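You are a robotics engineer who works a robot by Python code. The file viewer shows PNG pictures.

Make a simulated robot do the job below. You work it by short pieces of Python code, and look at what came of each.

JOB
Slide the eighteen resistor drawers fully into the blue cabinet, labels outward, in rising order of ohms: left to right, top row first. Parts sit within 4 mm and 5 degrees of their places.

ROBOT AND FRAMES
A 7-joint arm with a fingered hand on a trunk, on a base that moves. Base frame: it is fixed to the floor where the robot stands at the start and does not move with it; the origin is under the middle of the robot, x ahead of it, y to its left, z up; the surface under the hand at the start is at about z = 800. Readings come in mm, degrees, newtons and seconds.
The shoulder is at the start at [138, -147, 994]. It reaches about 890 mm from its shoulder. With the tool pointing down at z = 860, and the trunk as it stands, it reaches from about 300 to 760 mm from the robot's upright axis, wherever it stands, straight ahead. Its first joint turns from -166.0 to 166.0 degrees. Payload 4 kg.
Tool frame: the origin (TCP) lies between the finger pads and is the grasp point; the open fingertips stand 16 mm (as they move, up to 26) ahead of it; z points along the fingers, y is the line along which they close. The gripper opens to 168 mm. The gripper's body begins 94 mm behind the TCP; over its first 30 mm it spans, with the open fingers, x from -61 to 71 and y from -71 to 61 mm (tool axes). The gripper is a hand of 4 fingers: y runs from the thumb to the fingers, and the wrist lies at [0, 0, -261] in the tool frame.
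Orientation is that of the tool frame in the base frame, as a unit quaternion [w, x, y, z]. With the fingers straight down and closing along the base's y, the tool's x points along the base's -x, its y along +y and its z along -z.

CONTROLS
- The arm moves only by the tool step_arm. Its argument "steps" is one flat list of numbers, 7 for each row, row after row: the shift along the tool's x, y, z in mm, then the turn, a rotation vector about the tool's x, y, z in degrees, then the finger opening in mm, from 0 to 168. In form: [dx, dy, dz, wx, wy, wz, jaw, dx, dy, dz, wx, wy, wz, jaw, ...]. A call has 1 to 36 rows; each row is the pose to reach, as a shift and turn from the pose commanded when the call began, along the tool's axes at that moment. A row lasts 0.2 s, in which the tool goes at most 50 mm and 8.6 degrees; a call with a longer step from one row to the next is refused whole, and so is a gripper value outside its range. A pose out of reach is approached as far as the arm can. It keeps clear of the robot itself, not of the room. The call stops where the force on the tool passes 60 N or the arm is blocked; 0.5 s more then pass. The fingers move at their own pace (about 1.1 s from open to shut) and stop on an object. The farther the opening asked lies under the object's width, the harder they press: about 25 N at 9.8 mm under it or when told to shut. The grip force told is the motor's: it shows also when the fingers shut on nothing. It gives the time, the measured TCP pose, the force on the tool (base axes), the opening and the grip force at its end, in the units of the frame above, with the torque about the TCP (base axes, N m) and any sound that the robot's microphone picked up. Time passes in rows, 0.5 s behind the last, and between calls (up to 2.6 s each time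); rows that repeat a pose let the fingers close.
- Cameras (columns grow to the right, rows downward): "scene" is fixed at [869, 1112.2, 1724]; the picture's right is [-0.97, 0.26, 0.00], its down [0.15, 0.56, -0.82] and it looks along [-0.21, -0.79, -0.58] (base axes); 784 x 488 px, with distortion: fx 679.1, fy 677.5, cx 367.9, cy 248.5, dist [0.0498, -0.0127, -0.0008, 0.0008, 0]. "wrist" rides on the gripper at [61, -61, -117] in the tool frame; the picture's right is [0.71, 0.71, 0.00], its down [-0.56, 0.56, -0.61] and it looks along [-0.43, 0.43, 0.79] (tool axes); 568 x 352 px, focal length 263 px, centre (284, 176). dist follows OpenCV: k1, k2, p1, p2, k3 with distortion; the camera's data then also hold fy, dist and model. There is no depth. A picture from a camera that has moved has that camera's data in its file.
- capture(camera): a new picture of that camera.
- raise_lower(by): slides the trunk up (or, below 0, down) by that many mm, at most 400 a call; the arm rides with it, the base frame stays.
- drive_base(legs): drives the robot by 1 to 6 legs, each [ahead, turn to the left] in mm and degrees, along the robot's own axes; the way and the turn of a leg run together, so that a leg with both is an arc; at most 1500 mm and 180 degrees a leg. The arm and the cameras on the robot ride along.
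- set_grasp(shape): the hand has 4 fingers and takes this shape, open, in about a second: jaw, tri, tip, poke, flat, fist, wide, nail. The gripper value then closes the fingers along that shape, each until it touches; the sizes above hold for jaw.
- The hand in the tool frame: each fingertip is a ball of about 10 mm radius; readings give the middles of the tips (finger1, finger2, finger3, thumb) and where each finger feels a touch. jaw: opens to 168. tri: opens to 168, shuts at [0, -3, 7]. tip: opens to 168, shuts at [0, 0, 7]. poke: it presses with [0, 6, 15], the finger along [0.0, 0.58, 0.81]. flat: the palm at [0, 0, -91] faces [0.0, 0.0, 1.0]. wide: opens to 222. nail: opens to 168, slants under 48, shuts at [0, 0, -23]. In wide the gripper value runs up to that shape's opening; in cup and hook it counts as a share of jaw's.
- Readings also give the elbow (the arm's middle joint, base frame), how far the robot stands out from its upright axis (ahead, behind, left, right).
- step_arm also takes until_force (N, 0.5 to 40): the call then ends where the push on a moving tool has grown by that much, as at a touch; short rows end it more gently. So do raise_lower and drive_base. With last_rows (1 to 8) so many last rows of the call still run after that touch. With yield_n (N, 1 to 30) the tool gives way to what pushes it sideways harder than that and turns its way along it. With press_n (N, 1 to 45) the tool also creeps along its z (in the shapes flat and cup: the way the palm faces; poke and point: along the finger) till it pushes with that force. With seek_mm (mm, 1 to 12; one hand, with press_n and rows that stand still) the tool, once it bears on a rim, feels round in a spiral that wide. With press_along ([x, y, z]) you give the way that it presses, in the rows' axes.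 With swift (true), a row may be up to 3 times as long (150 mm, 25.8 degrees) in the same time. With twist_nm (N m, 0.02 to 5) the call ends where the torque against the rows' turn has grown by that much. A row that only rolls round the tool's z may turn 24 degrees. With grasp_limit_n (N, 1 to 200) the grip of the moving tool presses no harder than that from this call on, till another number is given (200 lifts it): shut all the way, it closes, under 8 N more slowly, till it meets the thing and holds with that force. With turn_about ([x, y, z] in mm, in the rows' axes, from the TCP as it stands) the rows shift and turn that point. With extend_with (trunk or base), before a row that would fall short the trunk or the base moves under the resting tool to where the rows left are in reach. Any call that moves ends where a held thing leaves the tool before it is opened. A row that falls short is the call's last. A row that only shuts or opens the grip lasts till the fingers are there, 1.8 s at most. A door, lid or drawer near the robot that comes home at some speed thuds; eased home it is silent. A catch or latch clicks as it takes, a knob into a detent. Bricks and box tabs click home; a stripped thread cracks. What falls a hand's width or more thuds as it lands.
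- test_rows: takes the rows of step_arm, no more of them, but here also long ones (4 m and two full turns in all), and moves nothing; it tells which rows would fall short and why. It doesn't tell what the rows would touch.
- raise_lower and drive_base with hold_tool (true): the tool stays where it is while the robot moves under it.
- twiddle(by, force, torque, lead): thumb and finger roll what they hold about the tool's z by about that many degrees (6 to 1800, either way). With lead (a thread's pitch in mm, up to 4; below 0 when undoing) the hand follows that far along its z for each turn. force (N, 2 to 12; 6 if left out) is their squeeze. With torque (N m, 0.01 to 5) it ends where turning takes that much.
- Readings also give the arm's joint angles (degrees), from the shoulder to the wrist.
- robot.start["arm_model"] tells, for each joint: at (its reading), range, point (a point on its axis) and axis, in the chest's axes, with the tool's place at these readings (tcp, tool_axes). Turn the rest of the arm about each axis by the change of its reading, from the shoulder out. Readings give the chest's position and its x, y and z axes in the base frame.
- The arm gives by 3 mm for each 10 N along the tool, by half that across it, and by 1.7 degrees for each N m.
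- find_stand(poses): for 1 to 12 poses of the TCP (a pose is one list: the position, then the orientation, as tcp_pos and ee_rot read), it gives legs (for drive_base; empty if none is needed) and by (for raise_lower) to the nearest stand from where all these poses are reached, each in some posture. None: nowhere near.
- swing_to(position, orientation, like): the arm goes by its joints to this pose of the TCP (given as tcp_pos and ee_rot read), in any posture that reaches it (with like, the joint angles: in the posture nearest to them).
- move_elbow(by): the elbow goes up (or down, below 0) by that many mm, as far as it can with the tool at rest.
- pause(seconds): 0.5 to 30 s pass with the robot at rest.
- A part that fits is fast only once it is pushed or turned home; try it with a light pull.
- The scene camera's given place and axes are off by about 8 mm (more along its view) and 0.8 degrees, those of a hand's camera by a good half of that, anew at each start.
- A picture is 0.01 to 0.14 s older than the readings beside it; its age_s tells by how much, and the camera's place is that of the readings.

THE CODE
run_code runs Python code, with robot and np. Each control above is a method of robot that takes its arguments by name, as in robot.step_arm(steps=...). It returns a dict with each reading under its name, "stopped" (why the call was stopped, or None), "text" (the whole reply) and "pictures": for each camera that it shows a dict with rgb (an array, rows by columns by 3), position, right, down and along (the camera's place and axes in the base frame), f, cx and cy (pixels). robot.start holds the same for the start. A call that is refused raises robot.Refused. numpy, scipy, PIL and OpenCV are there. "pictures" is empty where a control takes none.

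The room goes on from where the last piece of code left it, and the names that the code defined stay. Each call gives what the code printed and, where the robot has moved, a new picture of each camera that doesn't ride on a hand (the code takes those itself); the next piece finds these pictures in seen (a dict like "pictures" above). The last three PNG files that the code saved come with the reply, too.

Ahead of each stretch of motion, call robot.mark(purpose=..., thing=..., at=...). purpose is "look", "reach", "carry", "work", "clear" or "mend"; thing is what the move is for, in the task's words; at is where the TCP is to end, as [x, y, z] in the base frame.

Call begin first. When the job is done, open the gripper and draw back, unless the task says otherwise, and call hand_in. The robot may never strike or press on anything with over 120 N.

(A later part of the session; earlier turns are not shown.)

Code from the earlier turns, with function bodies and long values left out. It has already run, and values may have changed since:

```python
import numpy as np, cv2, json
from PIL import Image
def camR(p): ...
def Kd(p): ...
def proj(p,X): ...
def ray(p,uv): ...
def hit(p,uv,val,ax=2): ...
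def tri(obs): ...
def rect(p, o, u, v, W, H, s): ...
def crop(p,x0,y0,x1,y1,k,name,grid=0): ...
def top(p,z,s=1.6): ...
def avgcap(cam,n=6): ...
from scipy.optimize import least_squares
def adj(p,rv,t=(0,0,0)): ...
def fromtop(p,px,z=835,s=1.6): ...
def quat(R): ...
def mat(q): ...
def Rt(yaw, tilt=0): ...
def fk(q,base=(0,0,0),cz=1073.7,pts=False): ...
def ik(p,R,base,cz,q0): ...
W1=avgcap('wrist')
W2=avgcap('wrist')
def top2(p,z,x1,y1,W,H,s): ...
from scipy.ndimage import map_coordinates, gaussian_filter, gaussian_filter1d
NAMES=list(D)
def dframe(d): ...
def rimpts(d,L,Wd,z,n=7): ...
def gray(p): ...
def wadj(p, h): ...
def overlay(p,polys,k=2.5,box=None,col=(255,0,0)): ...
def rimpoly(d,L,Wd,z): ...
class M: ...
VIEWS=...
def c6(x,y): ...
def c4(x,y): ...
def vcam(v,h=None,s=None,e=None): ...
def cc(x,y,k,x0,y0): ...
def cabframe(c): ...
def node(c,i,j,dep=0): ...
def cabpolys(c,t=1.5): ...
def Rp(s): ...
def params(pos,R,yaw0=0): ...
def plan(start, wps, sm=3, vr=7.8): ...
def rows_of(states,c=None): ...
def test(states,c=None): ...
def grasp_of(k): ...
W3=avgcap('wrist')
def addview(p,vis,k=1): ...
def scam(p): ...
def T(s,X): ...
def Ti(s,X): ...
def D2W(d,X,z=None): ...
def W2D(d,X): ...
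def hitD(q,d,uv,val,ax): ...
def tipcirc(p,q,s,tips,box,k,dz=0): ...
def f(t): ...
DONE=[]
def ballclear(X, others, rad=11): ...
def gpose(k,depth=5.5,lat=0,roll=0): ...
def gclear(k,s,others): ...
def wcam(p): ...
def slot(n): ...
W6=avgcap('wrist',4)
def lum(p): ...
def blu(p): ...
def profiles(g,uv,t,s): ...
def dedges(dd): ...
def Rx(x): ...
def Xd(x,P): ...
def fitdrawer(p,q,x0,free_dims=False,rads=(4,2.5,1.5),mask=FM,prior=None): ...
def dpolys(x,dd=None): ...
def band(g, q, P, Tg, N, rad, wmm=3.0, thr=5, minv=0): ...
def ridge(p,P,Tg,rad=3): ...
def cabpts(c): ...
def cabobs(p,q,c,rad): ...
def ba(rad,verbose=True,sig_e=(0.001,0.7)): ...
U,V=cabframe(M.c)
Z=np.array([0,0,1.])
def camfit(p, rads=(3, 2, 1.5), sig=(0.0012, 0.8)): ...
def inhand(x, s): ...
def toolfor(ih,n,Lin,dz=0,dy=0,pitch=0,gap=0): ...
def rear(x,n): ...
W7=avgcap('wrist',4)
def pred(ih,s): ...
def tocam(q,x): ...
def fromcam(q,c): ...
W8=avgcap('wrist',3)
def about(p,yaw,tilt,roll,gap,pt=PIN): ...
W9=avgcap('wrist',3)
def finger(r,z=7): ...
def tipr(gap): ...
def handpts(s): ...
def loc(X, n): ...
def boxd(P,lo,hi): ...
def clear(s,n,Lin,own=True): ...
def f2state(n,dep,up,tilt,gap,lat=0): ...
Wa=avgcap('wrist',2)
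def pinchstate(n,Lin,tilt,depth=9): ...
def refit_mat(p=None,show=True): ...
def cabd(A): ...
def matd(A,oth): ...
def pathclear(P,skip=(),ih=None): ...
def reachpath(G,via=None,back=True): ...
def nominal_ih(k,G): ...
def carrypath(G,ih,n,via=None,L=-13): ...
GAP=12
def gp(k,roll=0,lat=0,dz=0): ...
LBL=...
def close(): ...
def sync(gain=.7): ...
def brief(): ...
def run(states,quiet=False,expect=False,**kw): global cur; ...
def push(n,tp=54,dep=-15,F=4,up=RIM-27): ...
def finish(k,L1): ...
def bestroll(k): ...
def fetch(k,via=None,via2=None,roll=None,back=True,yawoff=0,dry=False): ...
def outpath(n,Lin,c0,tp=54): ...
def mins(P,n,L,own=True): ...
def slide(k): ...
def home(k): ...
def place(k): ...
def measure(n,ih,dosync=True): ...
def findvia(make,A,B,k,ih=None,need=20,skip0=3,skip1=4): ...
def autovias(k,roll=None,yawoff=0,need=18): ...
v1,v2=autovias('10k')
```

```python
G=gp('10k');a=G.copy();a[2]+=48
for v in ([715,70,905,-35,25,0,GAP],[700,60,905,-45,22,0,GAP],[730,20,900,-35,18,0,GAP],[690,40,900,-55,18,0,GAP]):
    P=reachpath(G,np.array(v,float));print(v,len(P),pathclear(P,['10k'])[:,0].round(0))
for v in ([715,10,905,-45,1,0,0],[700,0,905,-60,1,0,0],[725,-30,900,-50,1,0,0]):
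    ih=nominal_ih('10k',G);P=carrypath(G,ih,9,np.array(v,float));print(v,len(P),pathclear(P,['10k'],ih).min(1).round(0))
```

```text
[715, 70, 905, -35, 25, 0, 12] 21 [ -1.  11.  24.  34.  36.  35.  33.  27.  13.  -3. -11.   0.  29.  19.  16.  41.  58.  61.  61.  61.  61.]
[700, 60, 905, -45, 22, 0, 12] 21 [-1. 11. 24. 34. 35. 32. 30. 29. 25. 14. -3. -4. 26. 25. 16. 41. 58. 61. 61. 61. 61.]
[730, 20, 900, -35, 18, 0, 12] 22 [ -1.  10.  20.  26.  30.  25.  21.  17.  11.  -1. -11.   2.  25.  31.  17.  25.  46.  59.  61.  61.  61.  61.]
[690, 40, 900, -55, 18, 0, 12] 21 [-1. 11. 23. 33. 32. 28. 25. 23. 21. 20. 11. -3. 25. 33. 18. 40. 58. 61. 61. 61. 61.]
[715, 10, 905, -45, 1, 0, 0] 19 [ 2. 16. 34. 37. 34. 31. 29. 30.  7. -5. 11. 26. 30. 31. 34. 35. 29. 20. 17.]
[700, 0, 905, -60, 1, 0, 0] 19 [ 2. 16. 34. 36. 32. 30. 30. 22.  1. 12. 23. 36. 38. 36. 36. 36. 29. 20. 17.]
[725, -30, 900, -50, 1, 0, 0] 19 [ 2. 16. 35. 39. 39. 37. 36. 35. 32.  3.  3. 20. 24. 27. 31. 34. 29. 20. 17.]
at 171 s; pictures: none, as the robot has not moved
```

```python
v1=np.array([665,45,902,-55,18,0,GAP],float)
P=reachpath(G,v1);c=pathclear(P,['10k']);print(len(P),c.T.round(0))
if c[2:,0].min()>=14:
    fetch('10k',v1,v2);refit_mat()
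```

```text
21 [[-1. 11. 25. 38. 40. 39. 39. 40. 41. 43. 34. 15. 23. 44. 23. 40. 58. 61. 61. 61. 61.]
 [48. 51. 54. 54. 51. 48. 46. 44. 45. 41. 45. 37. 35. 34. 34. 40. 44. 39. 28. 18. 14.]]
10k G [743.  -65.7 840.5 -96.7   0.    0.   12. ] rows 21 19 clear [15. 14.] [-1. 34.] [21. 41. 17. 28.] every row is in reach | every row is in reach
t 176.1 n 21 err [ 0.8  0.2 -0.7  0.1 -0.2 -0.1] F [0.0, -0.1, 0.0] gap 11.6 0.1 q [54, -44, 52, 72, 0, 56, 84] []
t 181.2 n 20 err [ 0.8 -0.6 -0.3  0.  -0.1 -0. ] F [-0.7, 0.2, -1.1] gap 0.2 25.2 q [44, -68, 37, 75, 4, 65, 22] ['touch: [-, [-0.4, 2.4, 5.6], -, [-0.2, -0.9, 5.6]]']
cam (22, 110, 0.14, [-1.3, 0.1, -0.9]) fit 109 0.13 agree 16 /27 rear [-16.2   -0.74   1.4   -0.4   -0.37   0.38] in hand [-0.1 -1.3 -3. ]
shifts {'47k': None, '100k': [-2.4, -4.0, -0.1], '470k': [-0.7, 2.2, -0.1], '2M2': None}
at 181 s; pictures: scene, b.png, a.png
```

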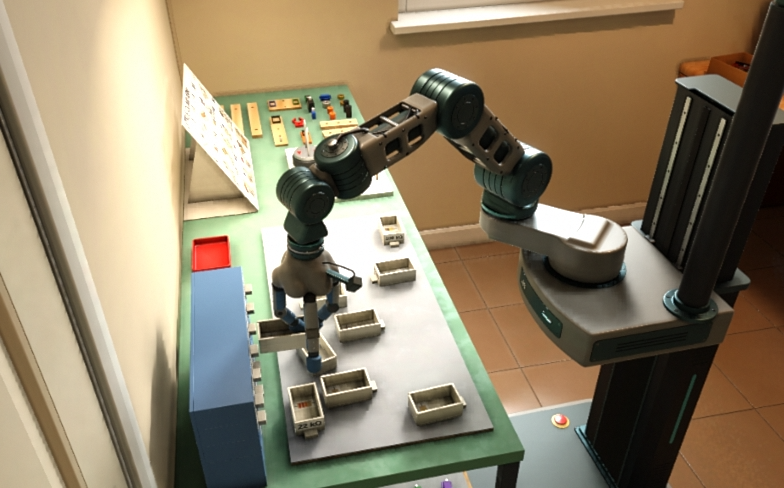

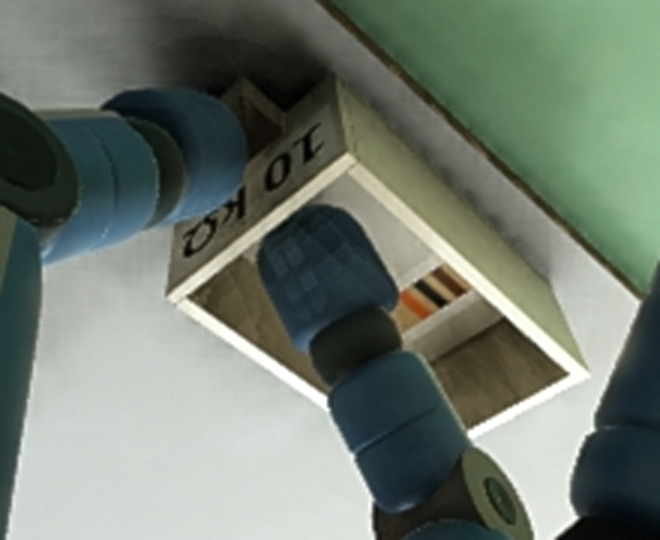

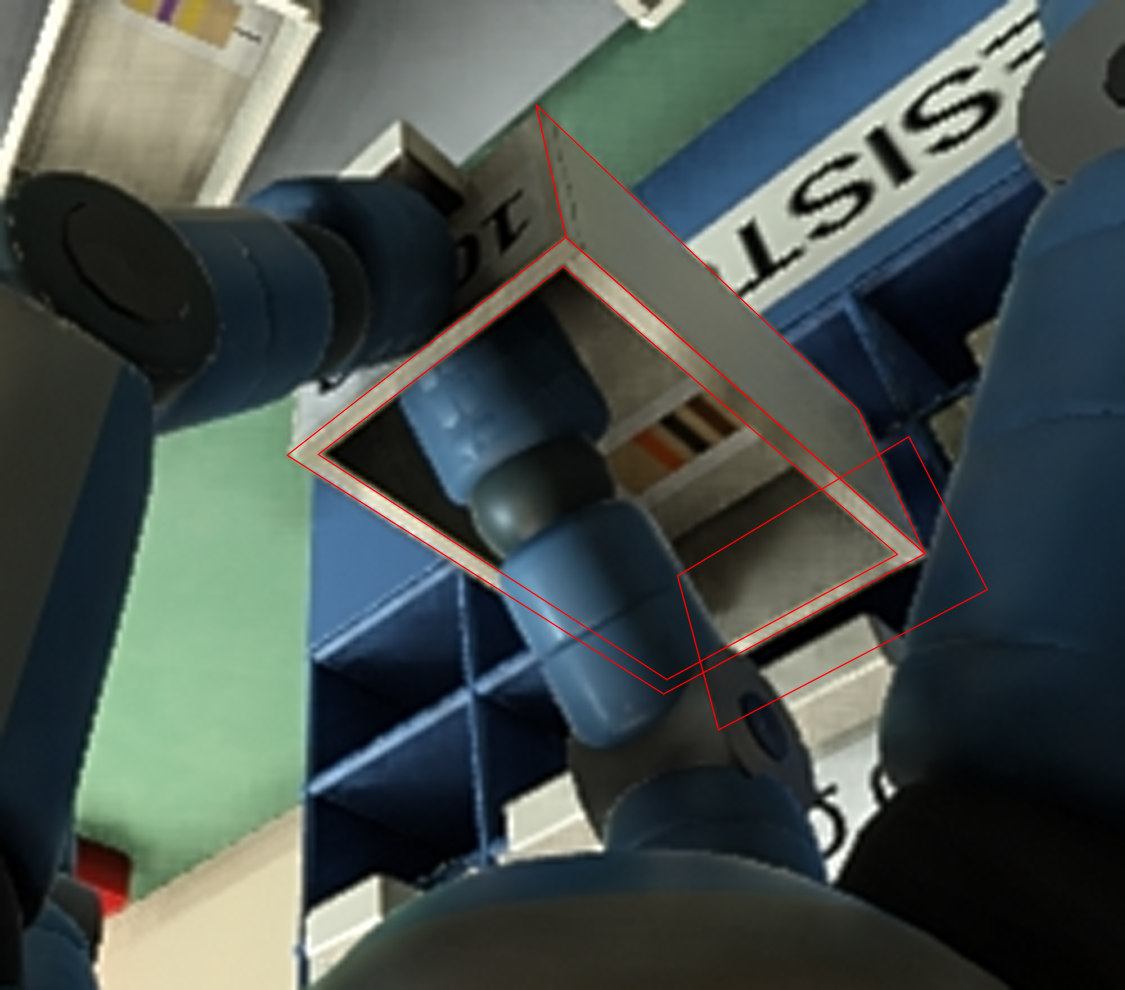

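```python
def sidegrasp(d,along,side,roll):
    # side=-1: right wall, +1: left wall; thumb outside
    s=np.r_[0,0,0,d[2]-90*side,0,roll,GAP];s[:3]=D2W(d,[along,23.5*side,-7])-Rp(s)@[0,0,7];return s
def turnplan(k,along,side,roll,new,via=None):
    d=M.D[k];G=sidegrasp(d,along,side,roll);G2=sidegrasp(new,along,side,roll);G2[6]=0
    P1=reachpath(G,via)
    s=G.copy();s[6]=0;up=s.copy();up[2]+=50;a=G2.copy();a[2]+=44
    P2=plan(s,[(up,20),(a,42),(G2,12)])
    ih=inhand(np.r_[D2W(d,[0,0,0]),d[2],0,0],G)
    oth=[j for j in NAMES if j not in DONE and j!=k]
    print('G',G.round(1),'G2',G2.round(1))
    print(pathclear(P1,[k]).round(0).T);print(pathclear(P2,[k],ih).round(0).T)
    print('splayed at pick',[round(ballclear(X,oth),1) for X in T(G,[[124,0,-13],[-124,0,-13],[114,0,-3],[-114,0,-3]])],'at set-down',[round(ballclear(X,oth),1) for X in T(G2,[[124,0,-13],[-124,0,-13],[97,0,6],[-108,0,0]])])
    print(test(np.vstack([P1,P2])).split('\n')[0])
    return G,G2,P1,P2
if place('10k'):
    crop(M.Wp,200,60,450,280,3,'c.png')
    refit_mat()
    TP=turnplan('22k',23,-1,-5,np.array([560,212,-4.]))
```

```text
t 183.3 n 8 err [ 0.4 -0.  -1.6 -0.1 -0.1 -0.2] F [0.3, 0.2, -1.3] gap 0.2 24.8 q [38, -60, 42, 67, 5, 68, 18] ['touch: [-, [0.1, 2.6, 5.9], -, [-0.6, -0.7, 6.2]]']
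t 184.4 n 3 err [ 1.2 -1.1  0.6 -0.2  0.1  0.2] F [-0.6, 0.9, -0.1] gap 0.0 6.2 q [48, -75, 36, 81, 14, 45, 17] ['touch: [-, [-0.6, 3.9, 4.6], -, [0.6, -1.2, 7.8]]']
way out {'cab': 5.5, 'tabs': 3.7, 'wall': 1.7, 'tab': 0.6, 'mat': 99.0}
t 186.9 n 10 err [ 0.3  0.2  0.5  0.  -0.3 -0.2] F [-0.6, -0.8, 0.1] gap 10.9 0.1 q [65, -110, 38, 110, 36, -10, 39] []
touch F [-3.3, 0.1, -1.1] ['touch: [-, [-0.7, 19.2, 13.1], -, -]', "stopped in row 13: the force on the tool changed by as much as was asked; the commanded pose now lies on the row's line, as far along as the tool got"]
ball at [-20.7  -0.2 -13.2]
HOME 10k
shifts {'47k': None, '100k': None, '470k': [-0.6, 1.9, -0.2], '2M2': None}
G [740.8 311.4 840.5  -1.3   0.   -5.   12. ] G2 [538.5 189.9 840.5  86.    0.   -5.    0. ]
[[-2.  9. 19. 26. 26. 26. 27. 28. 30. 31. 31. 31. 31. 31.]
 [51. 53. 55. 55. 53. 48. 41. 36. 34. 30. 20. 13. 12. 12.]]
[[ 36.  36.  37.  45.  62.  79.  81.  84.  89.  94. 102. 111. 122. 135. 148. 153. 154. 154. 154. 154.]
 [ 12.  15.  27.  33.  32.  31.  30.  30.  29.  29.  35.  47.  58.  58.  56.  48.  37.  26.  17.  14.]
 [ 54.  54.  55.  59.  68.  78.  90. 103. 118. 133. 150. 169. 189. 210. 228. 236. 237. 237. 237. 237.]
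 [  5.  11.  12.  17.  17.  17.  16.  16.  15.  15.  14.  14.  14.  17.  31.  34.  23.  12.   3.  -0.]]
splayed at pick [np.float64(23.1), np.float64(12.7), np.float64(14.0), np.float64(2.1)] at set-down [np.float64(23.1), np.float64(25.0), np.float64(6.5), np.float64(30.4)]
every row is in reach
at 190 s; pictures: scene, c.png
```

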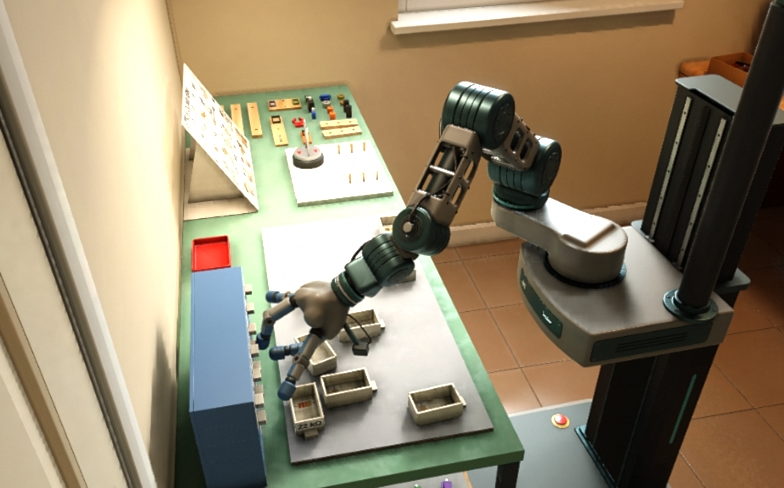

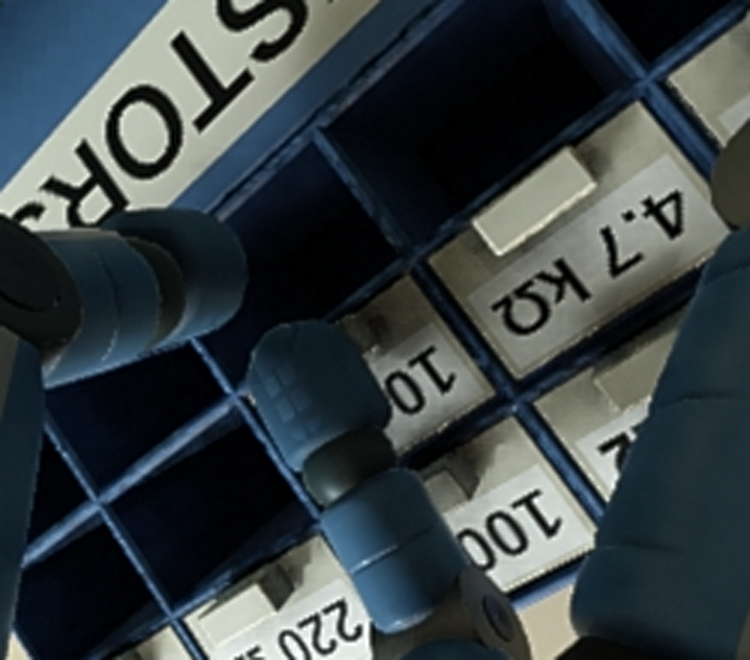

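```python
def turn(k,TP,new):
    G,G2,P1,P2=TP
    robot.mark(purpose='reach',thing=LBL[k],at=G[:3].round().tolist())
    if run(P1)['stopped']: return
    robot.mark(purpose='carry',thing=LBL[k],at=G2[:3].round().tolist())
    s=G.copy();s[6]=0;M.held=k
    if run(np.vstack([s,P2]),grasp_limit_n=200)['stopped']: return
    M.D[k]=np.array(new,float);M.held=None
    p=avgcap('wrist',2);Image.fromarray(overlay(wcam(p),[rimpoly(M.D[k],*M.dim)],2.5)).save('a.png')
    p=avgcap('scene',2);Image.fromarray(overlay(scam(p),[rimpoly(M.D[k],*M.dim)],5,(300,250,500,420))).save('b.png')
new=np.array([560,212,-4.]);TP=turnplan('22k',26,-1,-5,new)
turn('22k',TP,new)
```

```text
G [740.7 308.4 840.5  -1.3   0.   -5.   12. ] G2 [541.5 189.7 840.5  86.    0.   -5.    0. ]
[[-2.  9. 19. 26. 26. 26. 27. 28. 29. 31. 31. 31. 31. 31.]
 [51. 53. 55. 55. 53. 48. 41. 36. 33. 28. 18. 10.  9.  9.]]
[[ 36.  36.  36.  45.  61.  78.  80.  83.  87.  93. 100. 109. 120. 132. 145. 150. 151. 151. 151. 151.]
 [  9.  12.  25.  32.  31.  31.  30.  30.  29.  29.  34.  45.  58.  58.  56.  48.  37.  26.  17.  14.]
 [ 54.  54.  55.  59.  68.  79.  91. 104. 118. 134. 151. 169. 189. 210. 228. 236. 237. 237. 237. 237.]
 [  5.  11.  12.  17.  17.  17.  16.  16.  15.  15.  14.  14.  14.  17.  31.  34.  23.  12.   3.  -0.]]
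splayed at pick [np.float64(23.1), np.float64(12.7), np.float64(14.0), np.float64(2.0)] at set-down [np.float64(23.1), np.float64(22.9), np.float64(6.5), np.float64(28.4)]
every row is in reach
t 193.4 n 14 err [-0.1 -0.9 -0.2 -0.1 -0.3 -0.2] F [0.5, -0.1, 0.0] gap 10.7 0.0 q [31, -65, 54, 70, 8, 59, 26] []
t 198.1 n 21 err [ 0.4  0.3 -0.4 -0.1 -0.  -0.2] F [-0.8, 0.4, 0.3] gap 1.4 24.9 q [64, -99, 24, 124, 3, 27, -56] ['touch: [-, [0.1, 2.1, 5.1], -, [-0.2, -1.4, 4.8]]']
at 198 s; pictures: scene, a.png, b.png
```

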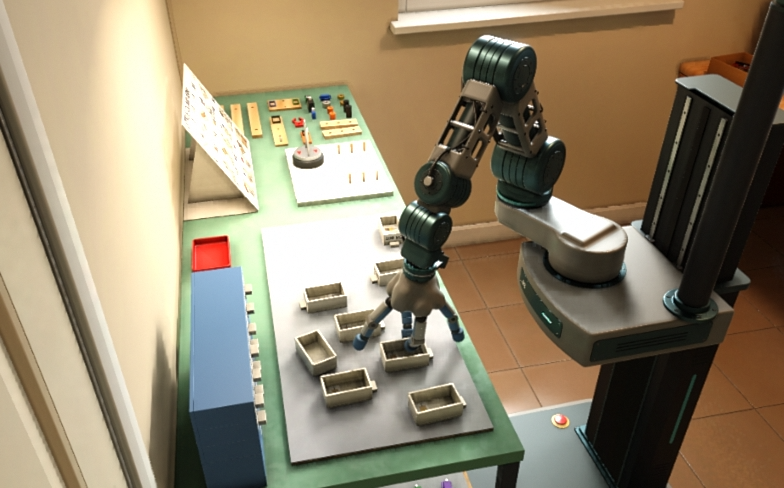

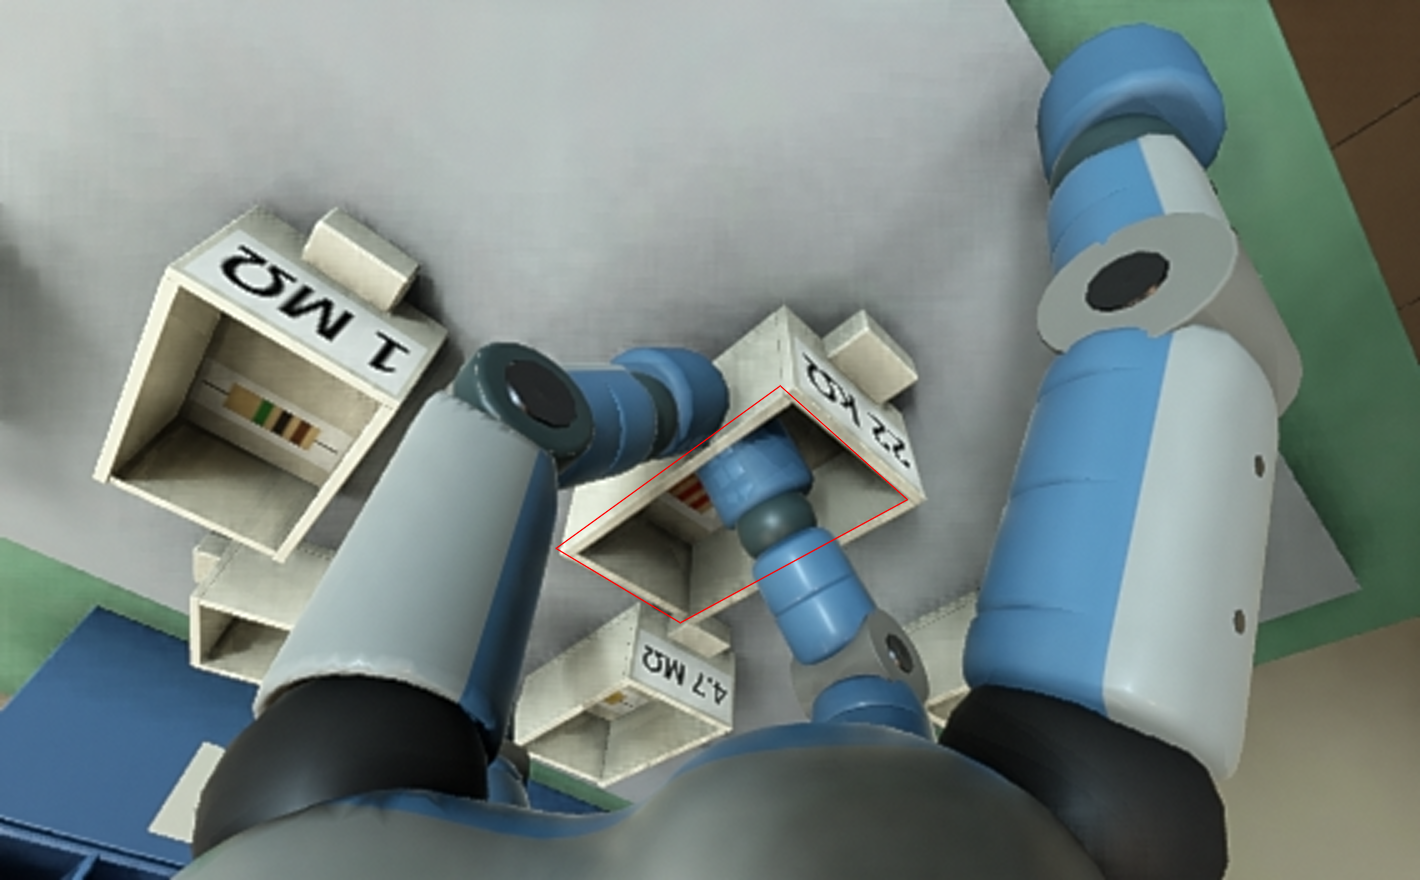

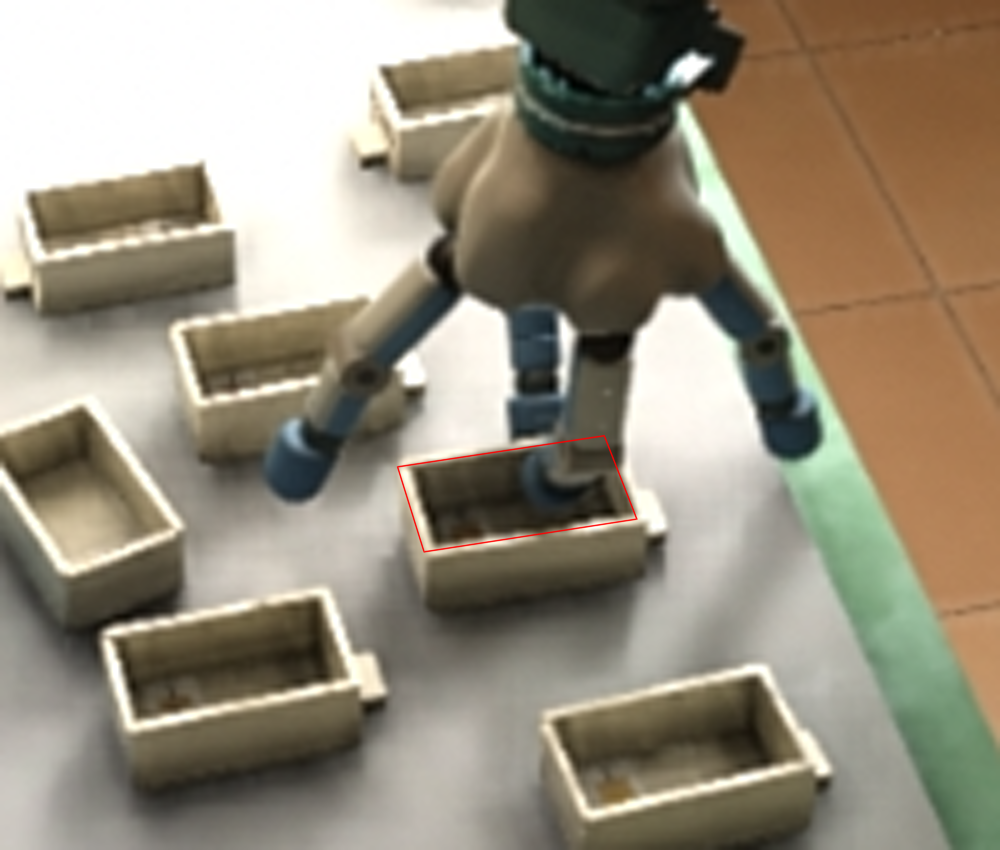

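```python
def fitflat(k,p,q):
    gray(p);q['g']=p['g'];d=M.D[k].copy()
    for rad in(4,2.5,1.5):
        P,Tg=rimpts(d,*M.dim);o=ridge(q,P,Tg,rad)
        I=[a[0] for a in o];z=np.array([a[1] for a in o]);n=np.array([a[2] for a in o])
        d=least_squares(lambda y:((proj(q,rimpts(y,*M.dim)[0][I])-z)*n).sum(1),d,loss='cauchy',f_scale=.3).x
    return d,len(o)
def remeasure(k):
    p=avgcap('scene',3);a=fitflat(k,p,scam(p));p=avgcap('wrist',2);b=fitflat(k,p,wcam(p));print(a,b)
    return a[0],b[0]
_reachpath=reachpath
def reachpath(G,via=None,back=True):
    if back: return _reachpath(G,via,True)
    c=M.cmd.copy();c[6]=GAP;up=c.copy();up[2]+=32;a=G.copy();a[2]+=32
    return np.vstack([c,plan(c,[(up,15),(a,42),(G,14)])])
a,b=remeasure('22k')
if np.abs(a-b).max()<2.5:
    M.D['22k']=(a+b)/2
    fetch('22k',back=False);refit_mat()
```

```text
(array([557.55821596, 212.58050415,  -3.89065149]), 20) (array([558.54556736, 213.39385659,  -3.22390393]), 13)
22k G [517.3 214.9 840.5  -3.6   0.    5.   12. ] rows 19 12 clear [151.  13.] [151.  14.] [33. 50. 17. 34.] every row is in reach | every row is in reach
t 203.0 n 19 err [-1.3  0.3 -0.8  0.1  0.1 -0. ] F [-0.1, -0.2, -0.2] gap 13.3 0.0 q [67, -100, 25, 123, -5, 30, 36] []
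t 206.4 n 13 err [ 0.2  0.9 -0.2 -0.1 -0.1  0.1] F [0.3, -0.7, -0.5] gap 1.0 24.9 q [52, -66, 35, 79, -8, 61, 22] ['touch: [-, [0.3, 2.6, 5.4], -, [0.3, -1.2, 5.3]]']
cam (10, 75, 0.1, [-0.8, 1.0, -0.7]) fit 114 0.14 agree 12 /27 rear [-18.18  -0.43  -2.2   -0.35   1.29   0.31] in hand [-0.  -2.4 -1.9]
shifts {'47k': None, '100k': [-2.4, -4.1, -0.1], '470k': [-0.6, 2.1, 0.0], '2M2': None}
at 206 s; pictures: scene, b.png, a.png
```

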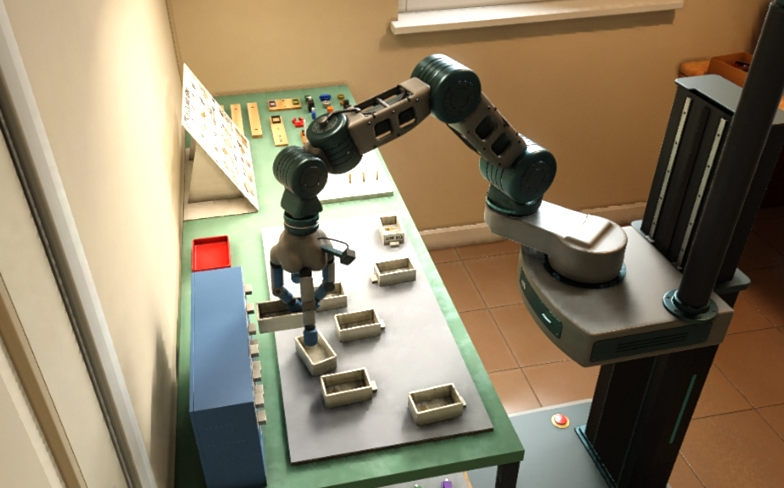

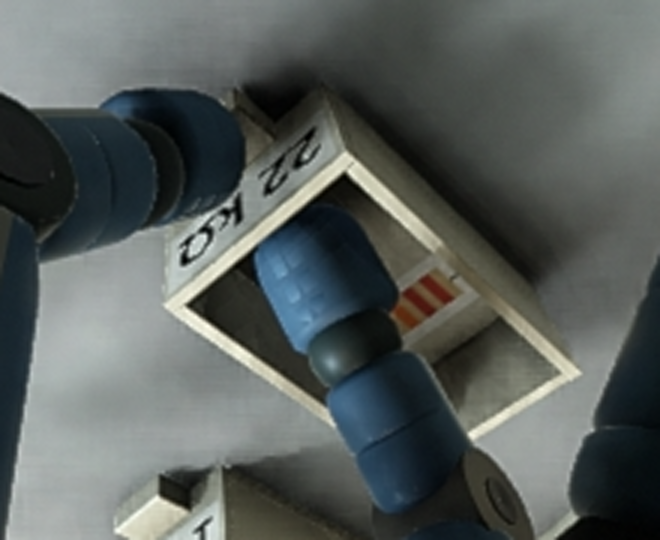

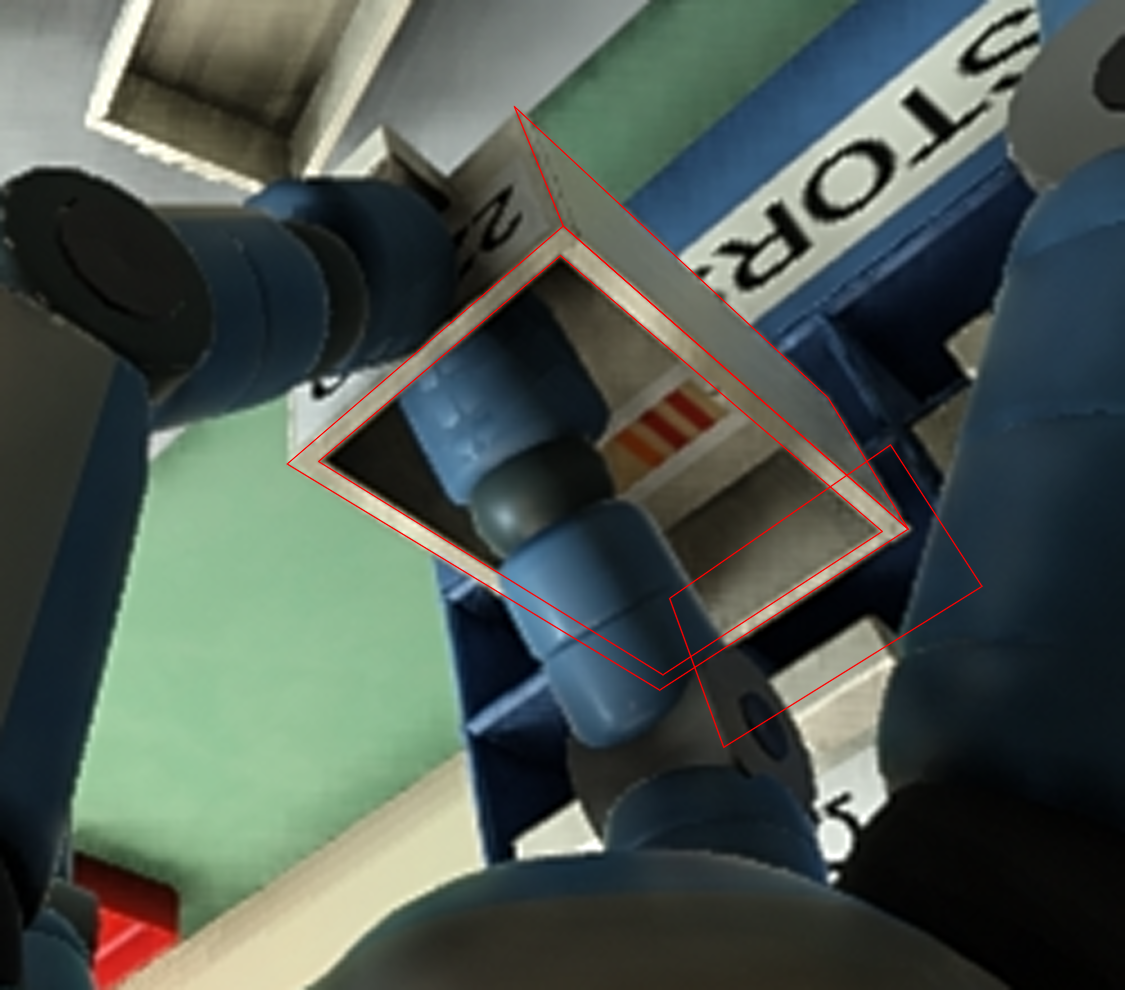

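```python
if place('22k'):
    crop(M.Wp,200,60,450,280,3,'c.png')
    refit_mat()
    v1=np.array([655,30,900,-80,22,0,GAP],float);v2=np.array([660,15,915,-85,2,-2,0],float)
    fetch('47k',v1,v2,yawoff=-360,dry=True)
```

```text
t 208.4 n 8 err [-0.  -0.4 -1.8  0.1 -0.3  0.1] F [0.7, -0.5, 0.0] gap 1.3 24.8 q [46, -59, 39, 71, -8, 63, 20] ['touch: [-, [0.0, 1.8, 4.4], -, [-0.1, -1.0, 5.7]]']
t 209.5 n 3 err [-0.  -1.1 -0.3  0.1 -0.1 -0. ] F [-0.4, -0.4, -1.0] gap 0.8 6.8 q [58, -75, 35, 82, 2, 43, 16] ['touch: [-, [0.1, 2.9, 4.0], -, [-0.3, -2.4, 8.2]]']
way out {'cab': 5.0, 'tabs': 3.0, 'wall': 2.3, 'tab': 1.5, 'mat': 99.0}
t 212.0 n 10 err [-0.1 -1.1 -0.2  0.1  0.1  0.1] F [-0.2, -0.8, 0.4] gap 12.2 0.0 q [72, -108, 36, 115, 31, -16, 34] []
touch F [-2.4, -0.5, -0.9] ['touch: [-, [0.3, 18.2, 12.4], -, -]', "stopped in row 13: the force on the tool changed by as much as was asked; the commanded pose now lies on the row's line, as far along as the tool got"]
ball at [-21.1  -1.8 -14. ]
HOME 22k
shifts {'47k': None, '100k': None, '470k': [-0.7, 2.1, -0.1]}
47k G [ 706.2   -1.1  840.5 -180.9    0.    -5.    12. ] rows 31 30 clear [11. 13.] [-2. 42.] [23. 51. 17. 35.] every row is in reach | every row is in reach
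[[-2. 10. 23. 33. 29. 25. 21. 19. 18. 18. 20. 24. 30. 41. 53. 41. 25. 11. 12. 31. 53. 74. 78. 81. 83. 88. 91. 92. 92. 92. 92.]
 [48. 51. 53. 53. 51. 49. 48. 47. 49. 46. 43. 44. 47. 49. 50. 51. 54. 57. 60. 61. 61. 61. 61. 61. 62. 61. 55. 42. 27. 17. 13.]]
[[ 95.  95.  95.  93.  91.  89.  89.  89.  83.  67.  54.  45.  43.  49.  61.  55.  38.  23.  23.  27.  33.  41.  50.  60.  65.  60.  54.  45.  36.  33.]
 [ 18.  32.  51.  63.  68.  68.  69.  70.  71.  73.  74.  76.  75.  75.  75.  75.  74.  73.  72.  73.  75.  78.  82.  86.  89.  91.  93.  95.  95.  95.]
 [133. 133. 133. 135. 140. 146. 153. 156. 156. 155. 154. 154. 154. 154. 155. 156. 152. 145. 136. 123. 107.  86.  67.  52.  45.  41.  37.  29.  20.  17.]
 [  2.  16.  35.  47.  51.  53.  55.  57.  59.  60.  62.  64.  66.  68.  70.  72.  73.  69.  66.  65.  66.  69.  70.  72.  75.  79.  82.  83.  83.  83.]]
at 215 s; pictures: scene, c.png
```

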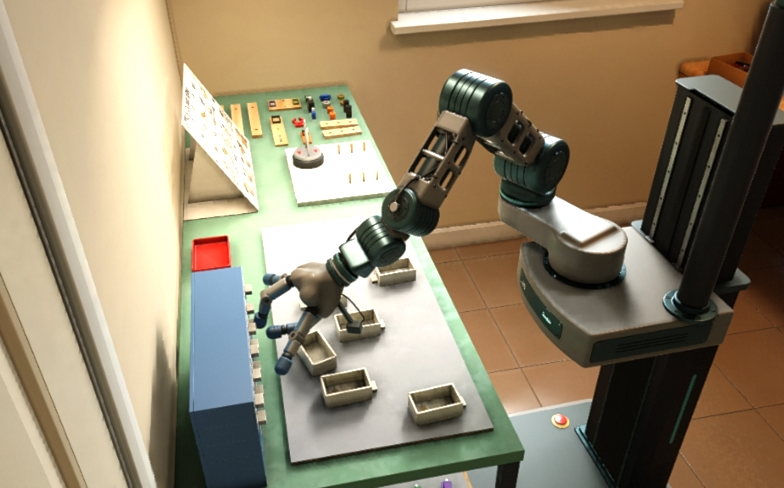

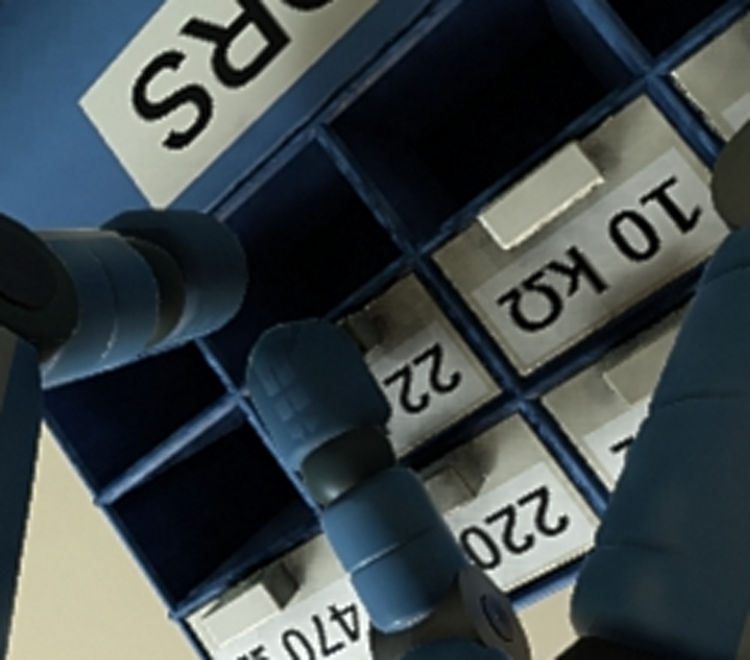

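```python
v1=np.array([640,10,900,-85,20,0,GAP],float);v2=np.array([655,10,915,-85,2,-2,0],float)
fetch('47k',v1,v2,yawoff=-360);refit_mat()
```

```text
47k G [ 706.2   -1.1  840.5 -180.9    0.    -5.    12. ] rows 31 30 clear [21. 13.] [-2. 42.] [26. 51. 17. 35.] every row is in reach | every row is in reach
t 222.1 n 31 err [ 1.5 -0.9 -0.   0.3 -0.2 -0.1] F [0.5, -0.6, 0.4] gap 11.9 0.0 q [40, -29, 39, 98, -7, 45, 172] []
t 229.4 n 31 err [-0.4 -1.1 -0.3 -0.3 -0.   0.2] F [0.4, -0.5, 0.1] gap 1.2 24.8 q [40, -54, 28, 89, 11, 60, 6] ['touch: [-, [0.3, 2.1, 5.2], -, [-0.1, -1.0, 5.1]]']
cam (8, 20, 0.18, [-2.2, -0.8, 0.3]) fit 118 0.12 agree 19 /27 rear [-17.44  -1.82   1.4   -0.82  -0.67   0.57] in hand [-1.1 -2.  -2.5]
shifts {'100k': [-2.3, -4.4, 0.2], '470k': [-0.6, 2.1, -0.1], '2M2': None}
at 229 s; pictures: scene, b.png, a.png
```

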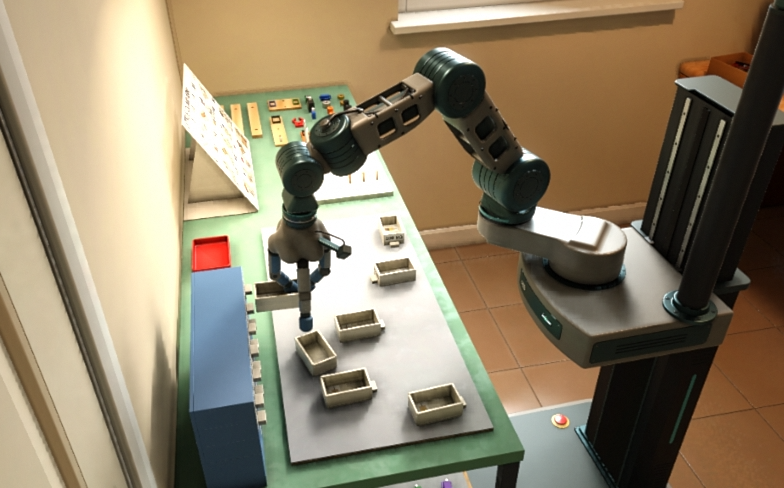

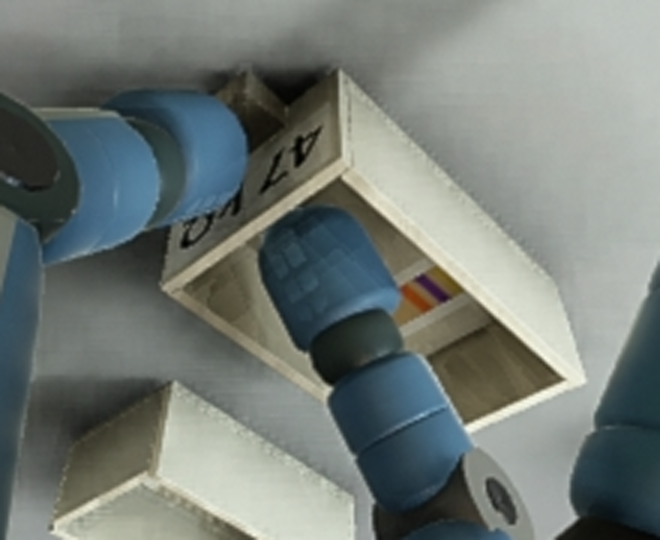

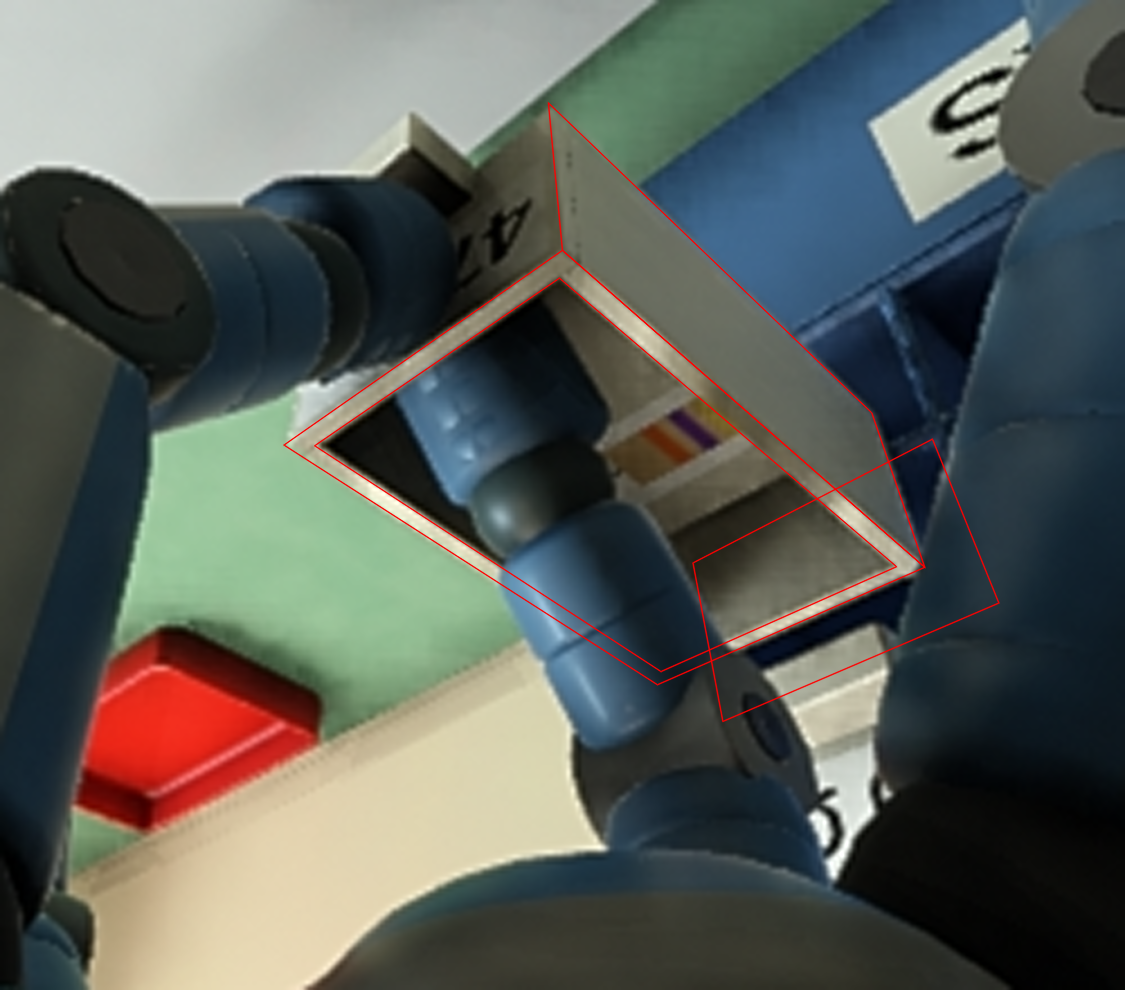

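```python
def C2W(P):
    P=np.asarray(P,float);return np.array([M.c[0],M.c[1],0])+P[...,:1]*U+P[...,1:2]*V+P[...,2:3]*Z
def lm_pts(l):
    dep,y0,y1,z0,z1=l;E=[]
    for f in np.linspace(.03,.97,26):
        E+=[[dep,y0+(y1-y0)*f,z0,0,1,0,0,0,1],[dep,y0+(y1-y0)*f,z1,0,1,0,0,0,-1]]
    for f in np.linspace(.15,.85,7):
        E+=[[dep,y0,z0+(z1-z0)*f,0,0,1,0,1,0],[dep,y1,z0+(z1-z0)*f,0,0,1,0,-1,0]]
    return np.array(E)
def lm_obs(p,q,l,rad):
    E=lm_pts(l);P=C2W(E[:,:3]);uv=proj(q,P);t=proj(q,C2W(E[:,:3]+E[:,3:6]))-uv;t/=np.linalg.norm(t,axis=1,keepdims=True)+1e-9
    s=np.arange(-rad-4,rad+4.01,.1);red=gaussian_filter(p['rgb'][...,0].astype(float),.5)
    pr,n=profiles(red,uv,t,s);sg=np.sign(((proj(q,C2W(E[:,:3]+E[:,6:9]))-uv)*n).sum(1))
    gr=gaussian_filter1d(pr,4,axis=1,order=1,mode='nearest')*10*sg[:,None];gr[:,np.abs(s)>rad]=-99
    j=gr.argmax(1);z=uv+s[j][:,None]*n;out=[]
    for i in range(len(E)):
        if not(6<z[i,0]<561 and 6<z[i,1]<345) or gr[i,j[i]]<25 or abs(s[j[i]])>rad-.15: continue
        a=np.round(z[i]-sg[i]*n[i]*3).astype(int);px=p['rgb'][a[1],a[0]].astype(int)
        b=np.round(z[i]+sg[i]*n[i]*1.5).astype(int);pw=p['rgb'][b[1],b[0]].astype(int)
        if px[2]>1.4*px[0] and px[2]>60 and pw[0]>120: out.append((i,*z[i],*n[i]))
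    return np.array(out).reshape(-1,5)
keepD,keepH=DONE[:],M.held;DONE[:]=['10'];M.held='10'
pics=[(W2,vcam(VIEWS[1])),(W1,vcam(VIEWS[2])),(W3,vcam(VIEWS[4])),(W6,vcam(VIEWS[6]))]+[(p,camfit(p)[0]) for p in(W7,W8,W9,Wa)]
DONE[:]=keepD;M.held=keepH
q=pics[0][1];o=C2W([0,0,0])
def onfront(q,uv):
    r=ray(q,[uv])[0];X=q['position']+r*((o-q['position'])@U)/(r@U);return np.array([0,(X-o)@V,X[2]])
cs=np.array([onfront(q,cc(*xy,9,200,180)) for xy in[(586,268),(580,372),(1062,603),(1072,704)]]);print(cs.round(1))
l=np.array([0,cs[:2,1].mean(),cs[2:,1].mean(),cs[[0,2],2].mean(),cs[[1,3],2].mean()])
for rad in(4,2.5,1.5):
    OB=[lm_obs(p,q,l,rad) for p,q in pics]
    r=least_squares(lambda y:np.concatenate([((proj(q,C2W(lm_pts(y)[ob[:,0].astype(int),:3]))-ob[:,1:3])*ob[:,3:5]).sum(1) for (p,q),ob in zip(pics,OB) if len(ob)]),l,loss='cauchy',f_scale=.4);l=r.x
print(l.round(2),[len(o_) for o_ in OB],np.median(np.abs(r.fun)).round(2));M.l=l
M.e0=np.array([-1.5,0.7,0.2])
def camfit(p,rads=(3,2,1.5),sig=(0.0012,0.7)):
    e0=np.r_[0,0,0,camR(p)@M.e0];v=dict(p=p,w=1,e=e0.copy());CP=cabpts(M.c)[0];LP=C2W(lm_pts(M.l)[:,:3])
    for rad in rads:
        q=vcam(v);co=cabobs(p,q,M.c,rad);lo=lm_obs(p,q,M.l,rad)
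        P=np.vstack([CP[co[:,0].astype(int)],LP[lo[:,0].astype(int)]]);z=np.vstack([co[:,1:3],lo[:,1:3]]);n=np.vstack([co[:,3:5],lo[:,3:5]])
        for k in NAMES:
            if k in DONE or k==M.held: continue
            PP,Tg=rimpts(M.D[k],*M.dim);o=ridge(q,PP,Tg,rad)
            if len(o)>=14:
                P=np.vstack([P,PP[[a[0] for a in o]]]);z=np.vstack([z,[a[1] for a in o]]);n=np.vstack([n,[a[2] for a in o]])
        def f(e):
            r=((proj(vcam(v,e=e),P)-z)*n).sum(1)/.3 if len(P) else np.zeros(1)
            return np.r_[np.sign(r)*np.sqrt(np.log1p(r*r/2)*2)*.5,e[:3]/sig[0],(e-e0)[3:]/sig[1]]
        r=least_squares(f,v['e']+1e-6,x_scale=[.001]*3+[1]*3);v['e']=r.x
    return vcam(v),((len(co),len(lo)),len(P)-len(co)-len(lo),round(float(np.median(np.abs(r.fun[:-6])))*.6,2),(camR(p).T@v['e'][3:]).round(1).tolist())
measure(11,M.ihn,False)
```

```text
[[  0.  -98.6 834.4]
 [  0.  -97.9 872. ]
 [  0.  105.5 833.4]
 [  0.  103.9 870.9]]
[ -1.5  -99.02 101.15 837.09 873.78] [66, 26, 16, 33, 25, 8, 21, 27] 0.1
cam ((8, 26), 20, 0.11, [-2.3, -0.6, 0.4]) fit 119 0.13 agree 19 /27 rear [-17.56  -1.72   1.57  -0.82  -0.69   0.57] in hand [-1.  -2.1 -2.7]
at 229 s; pictures: a.png
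```

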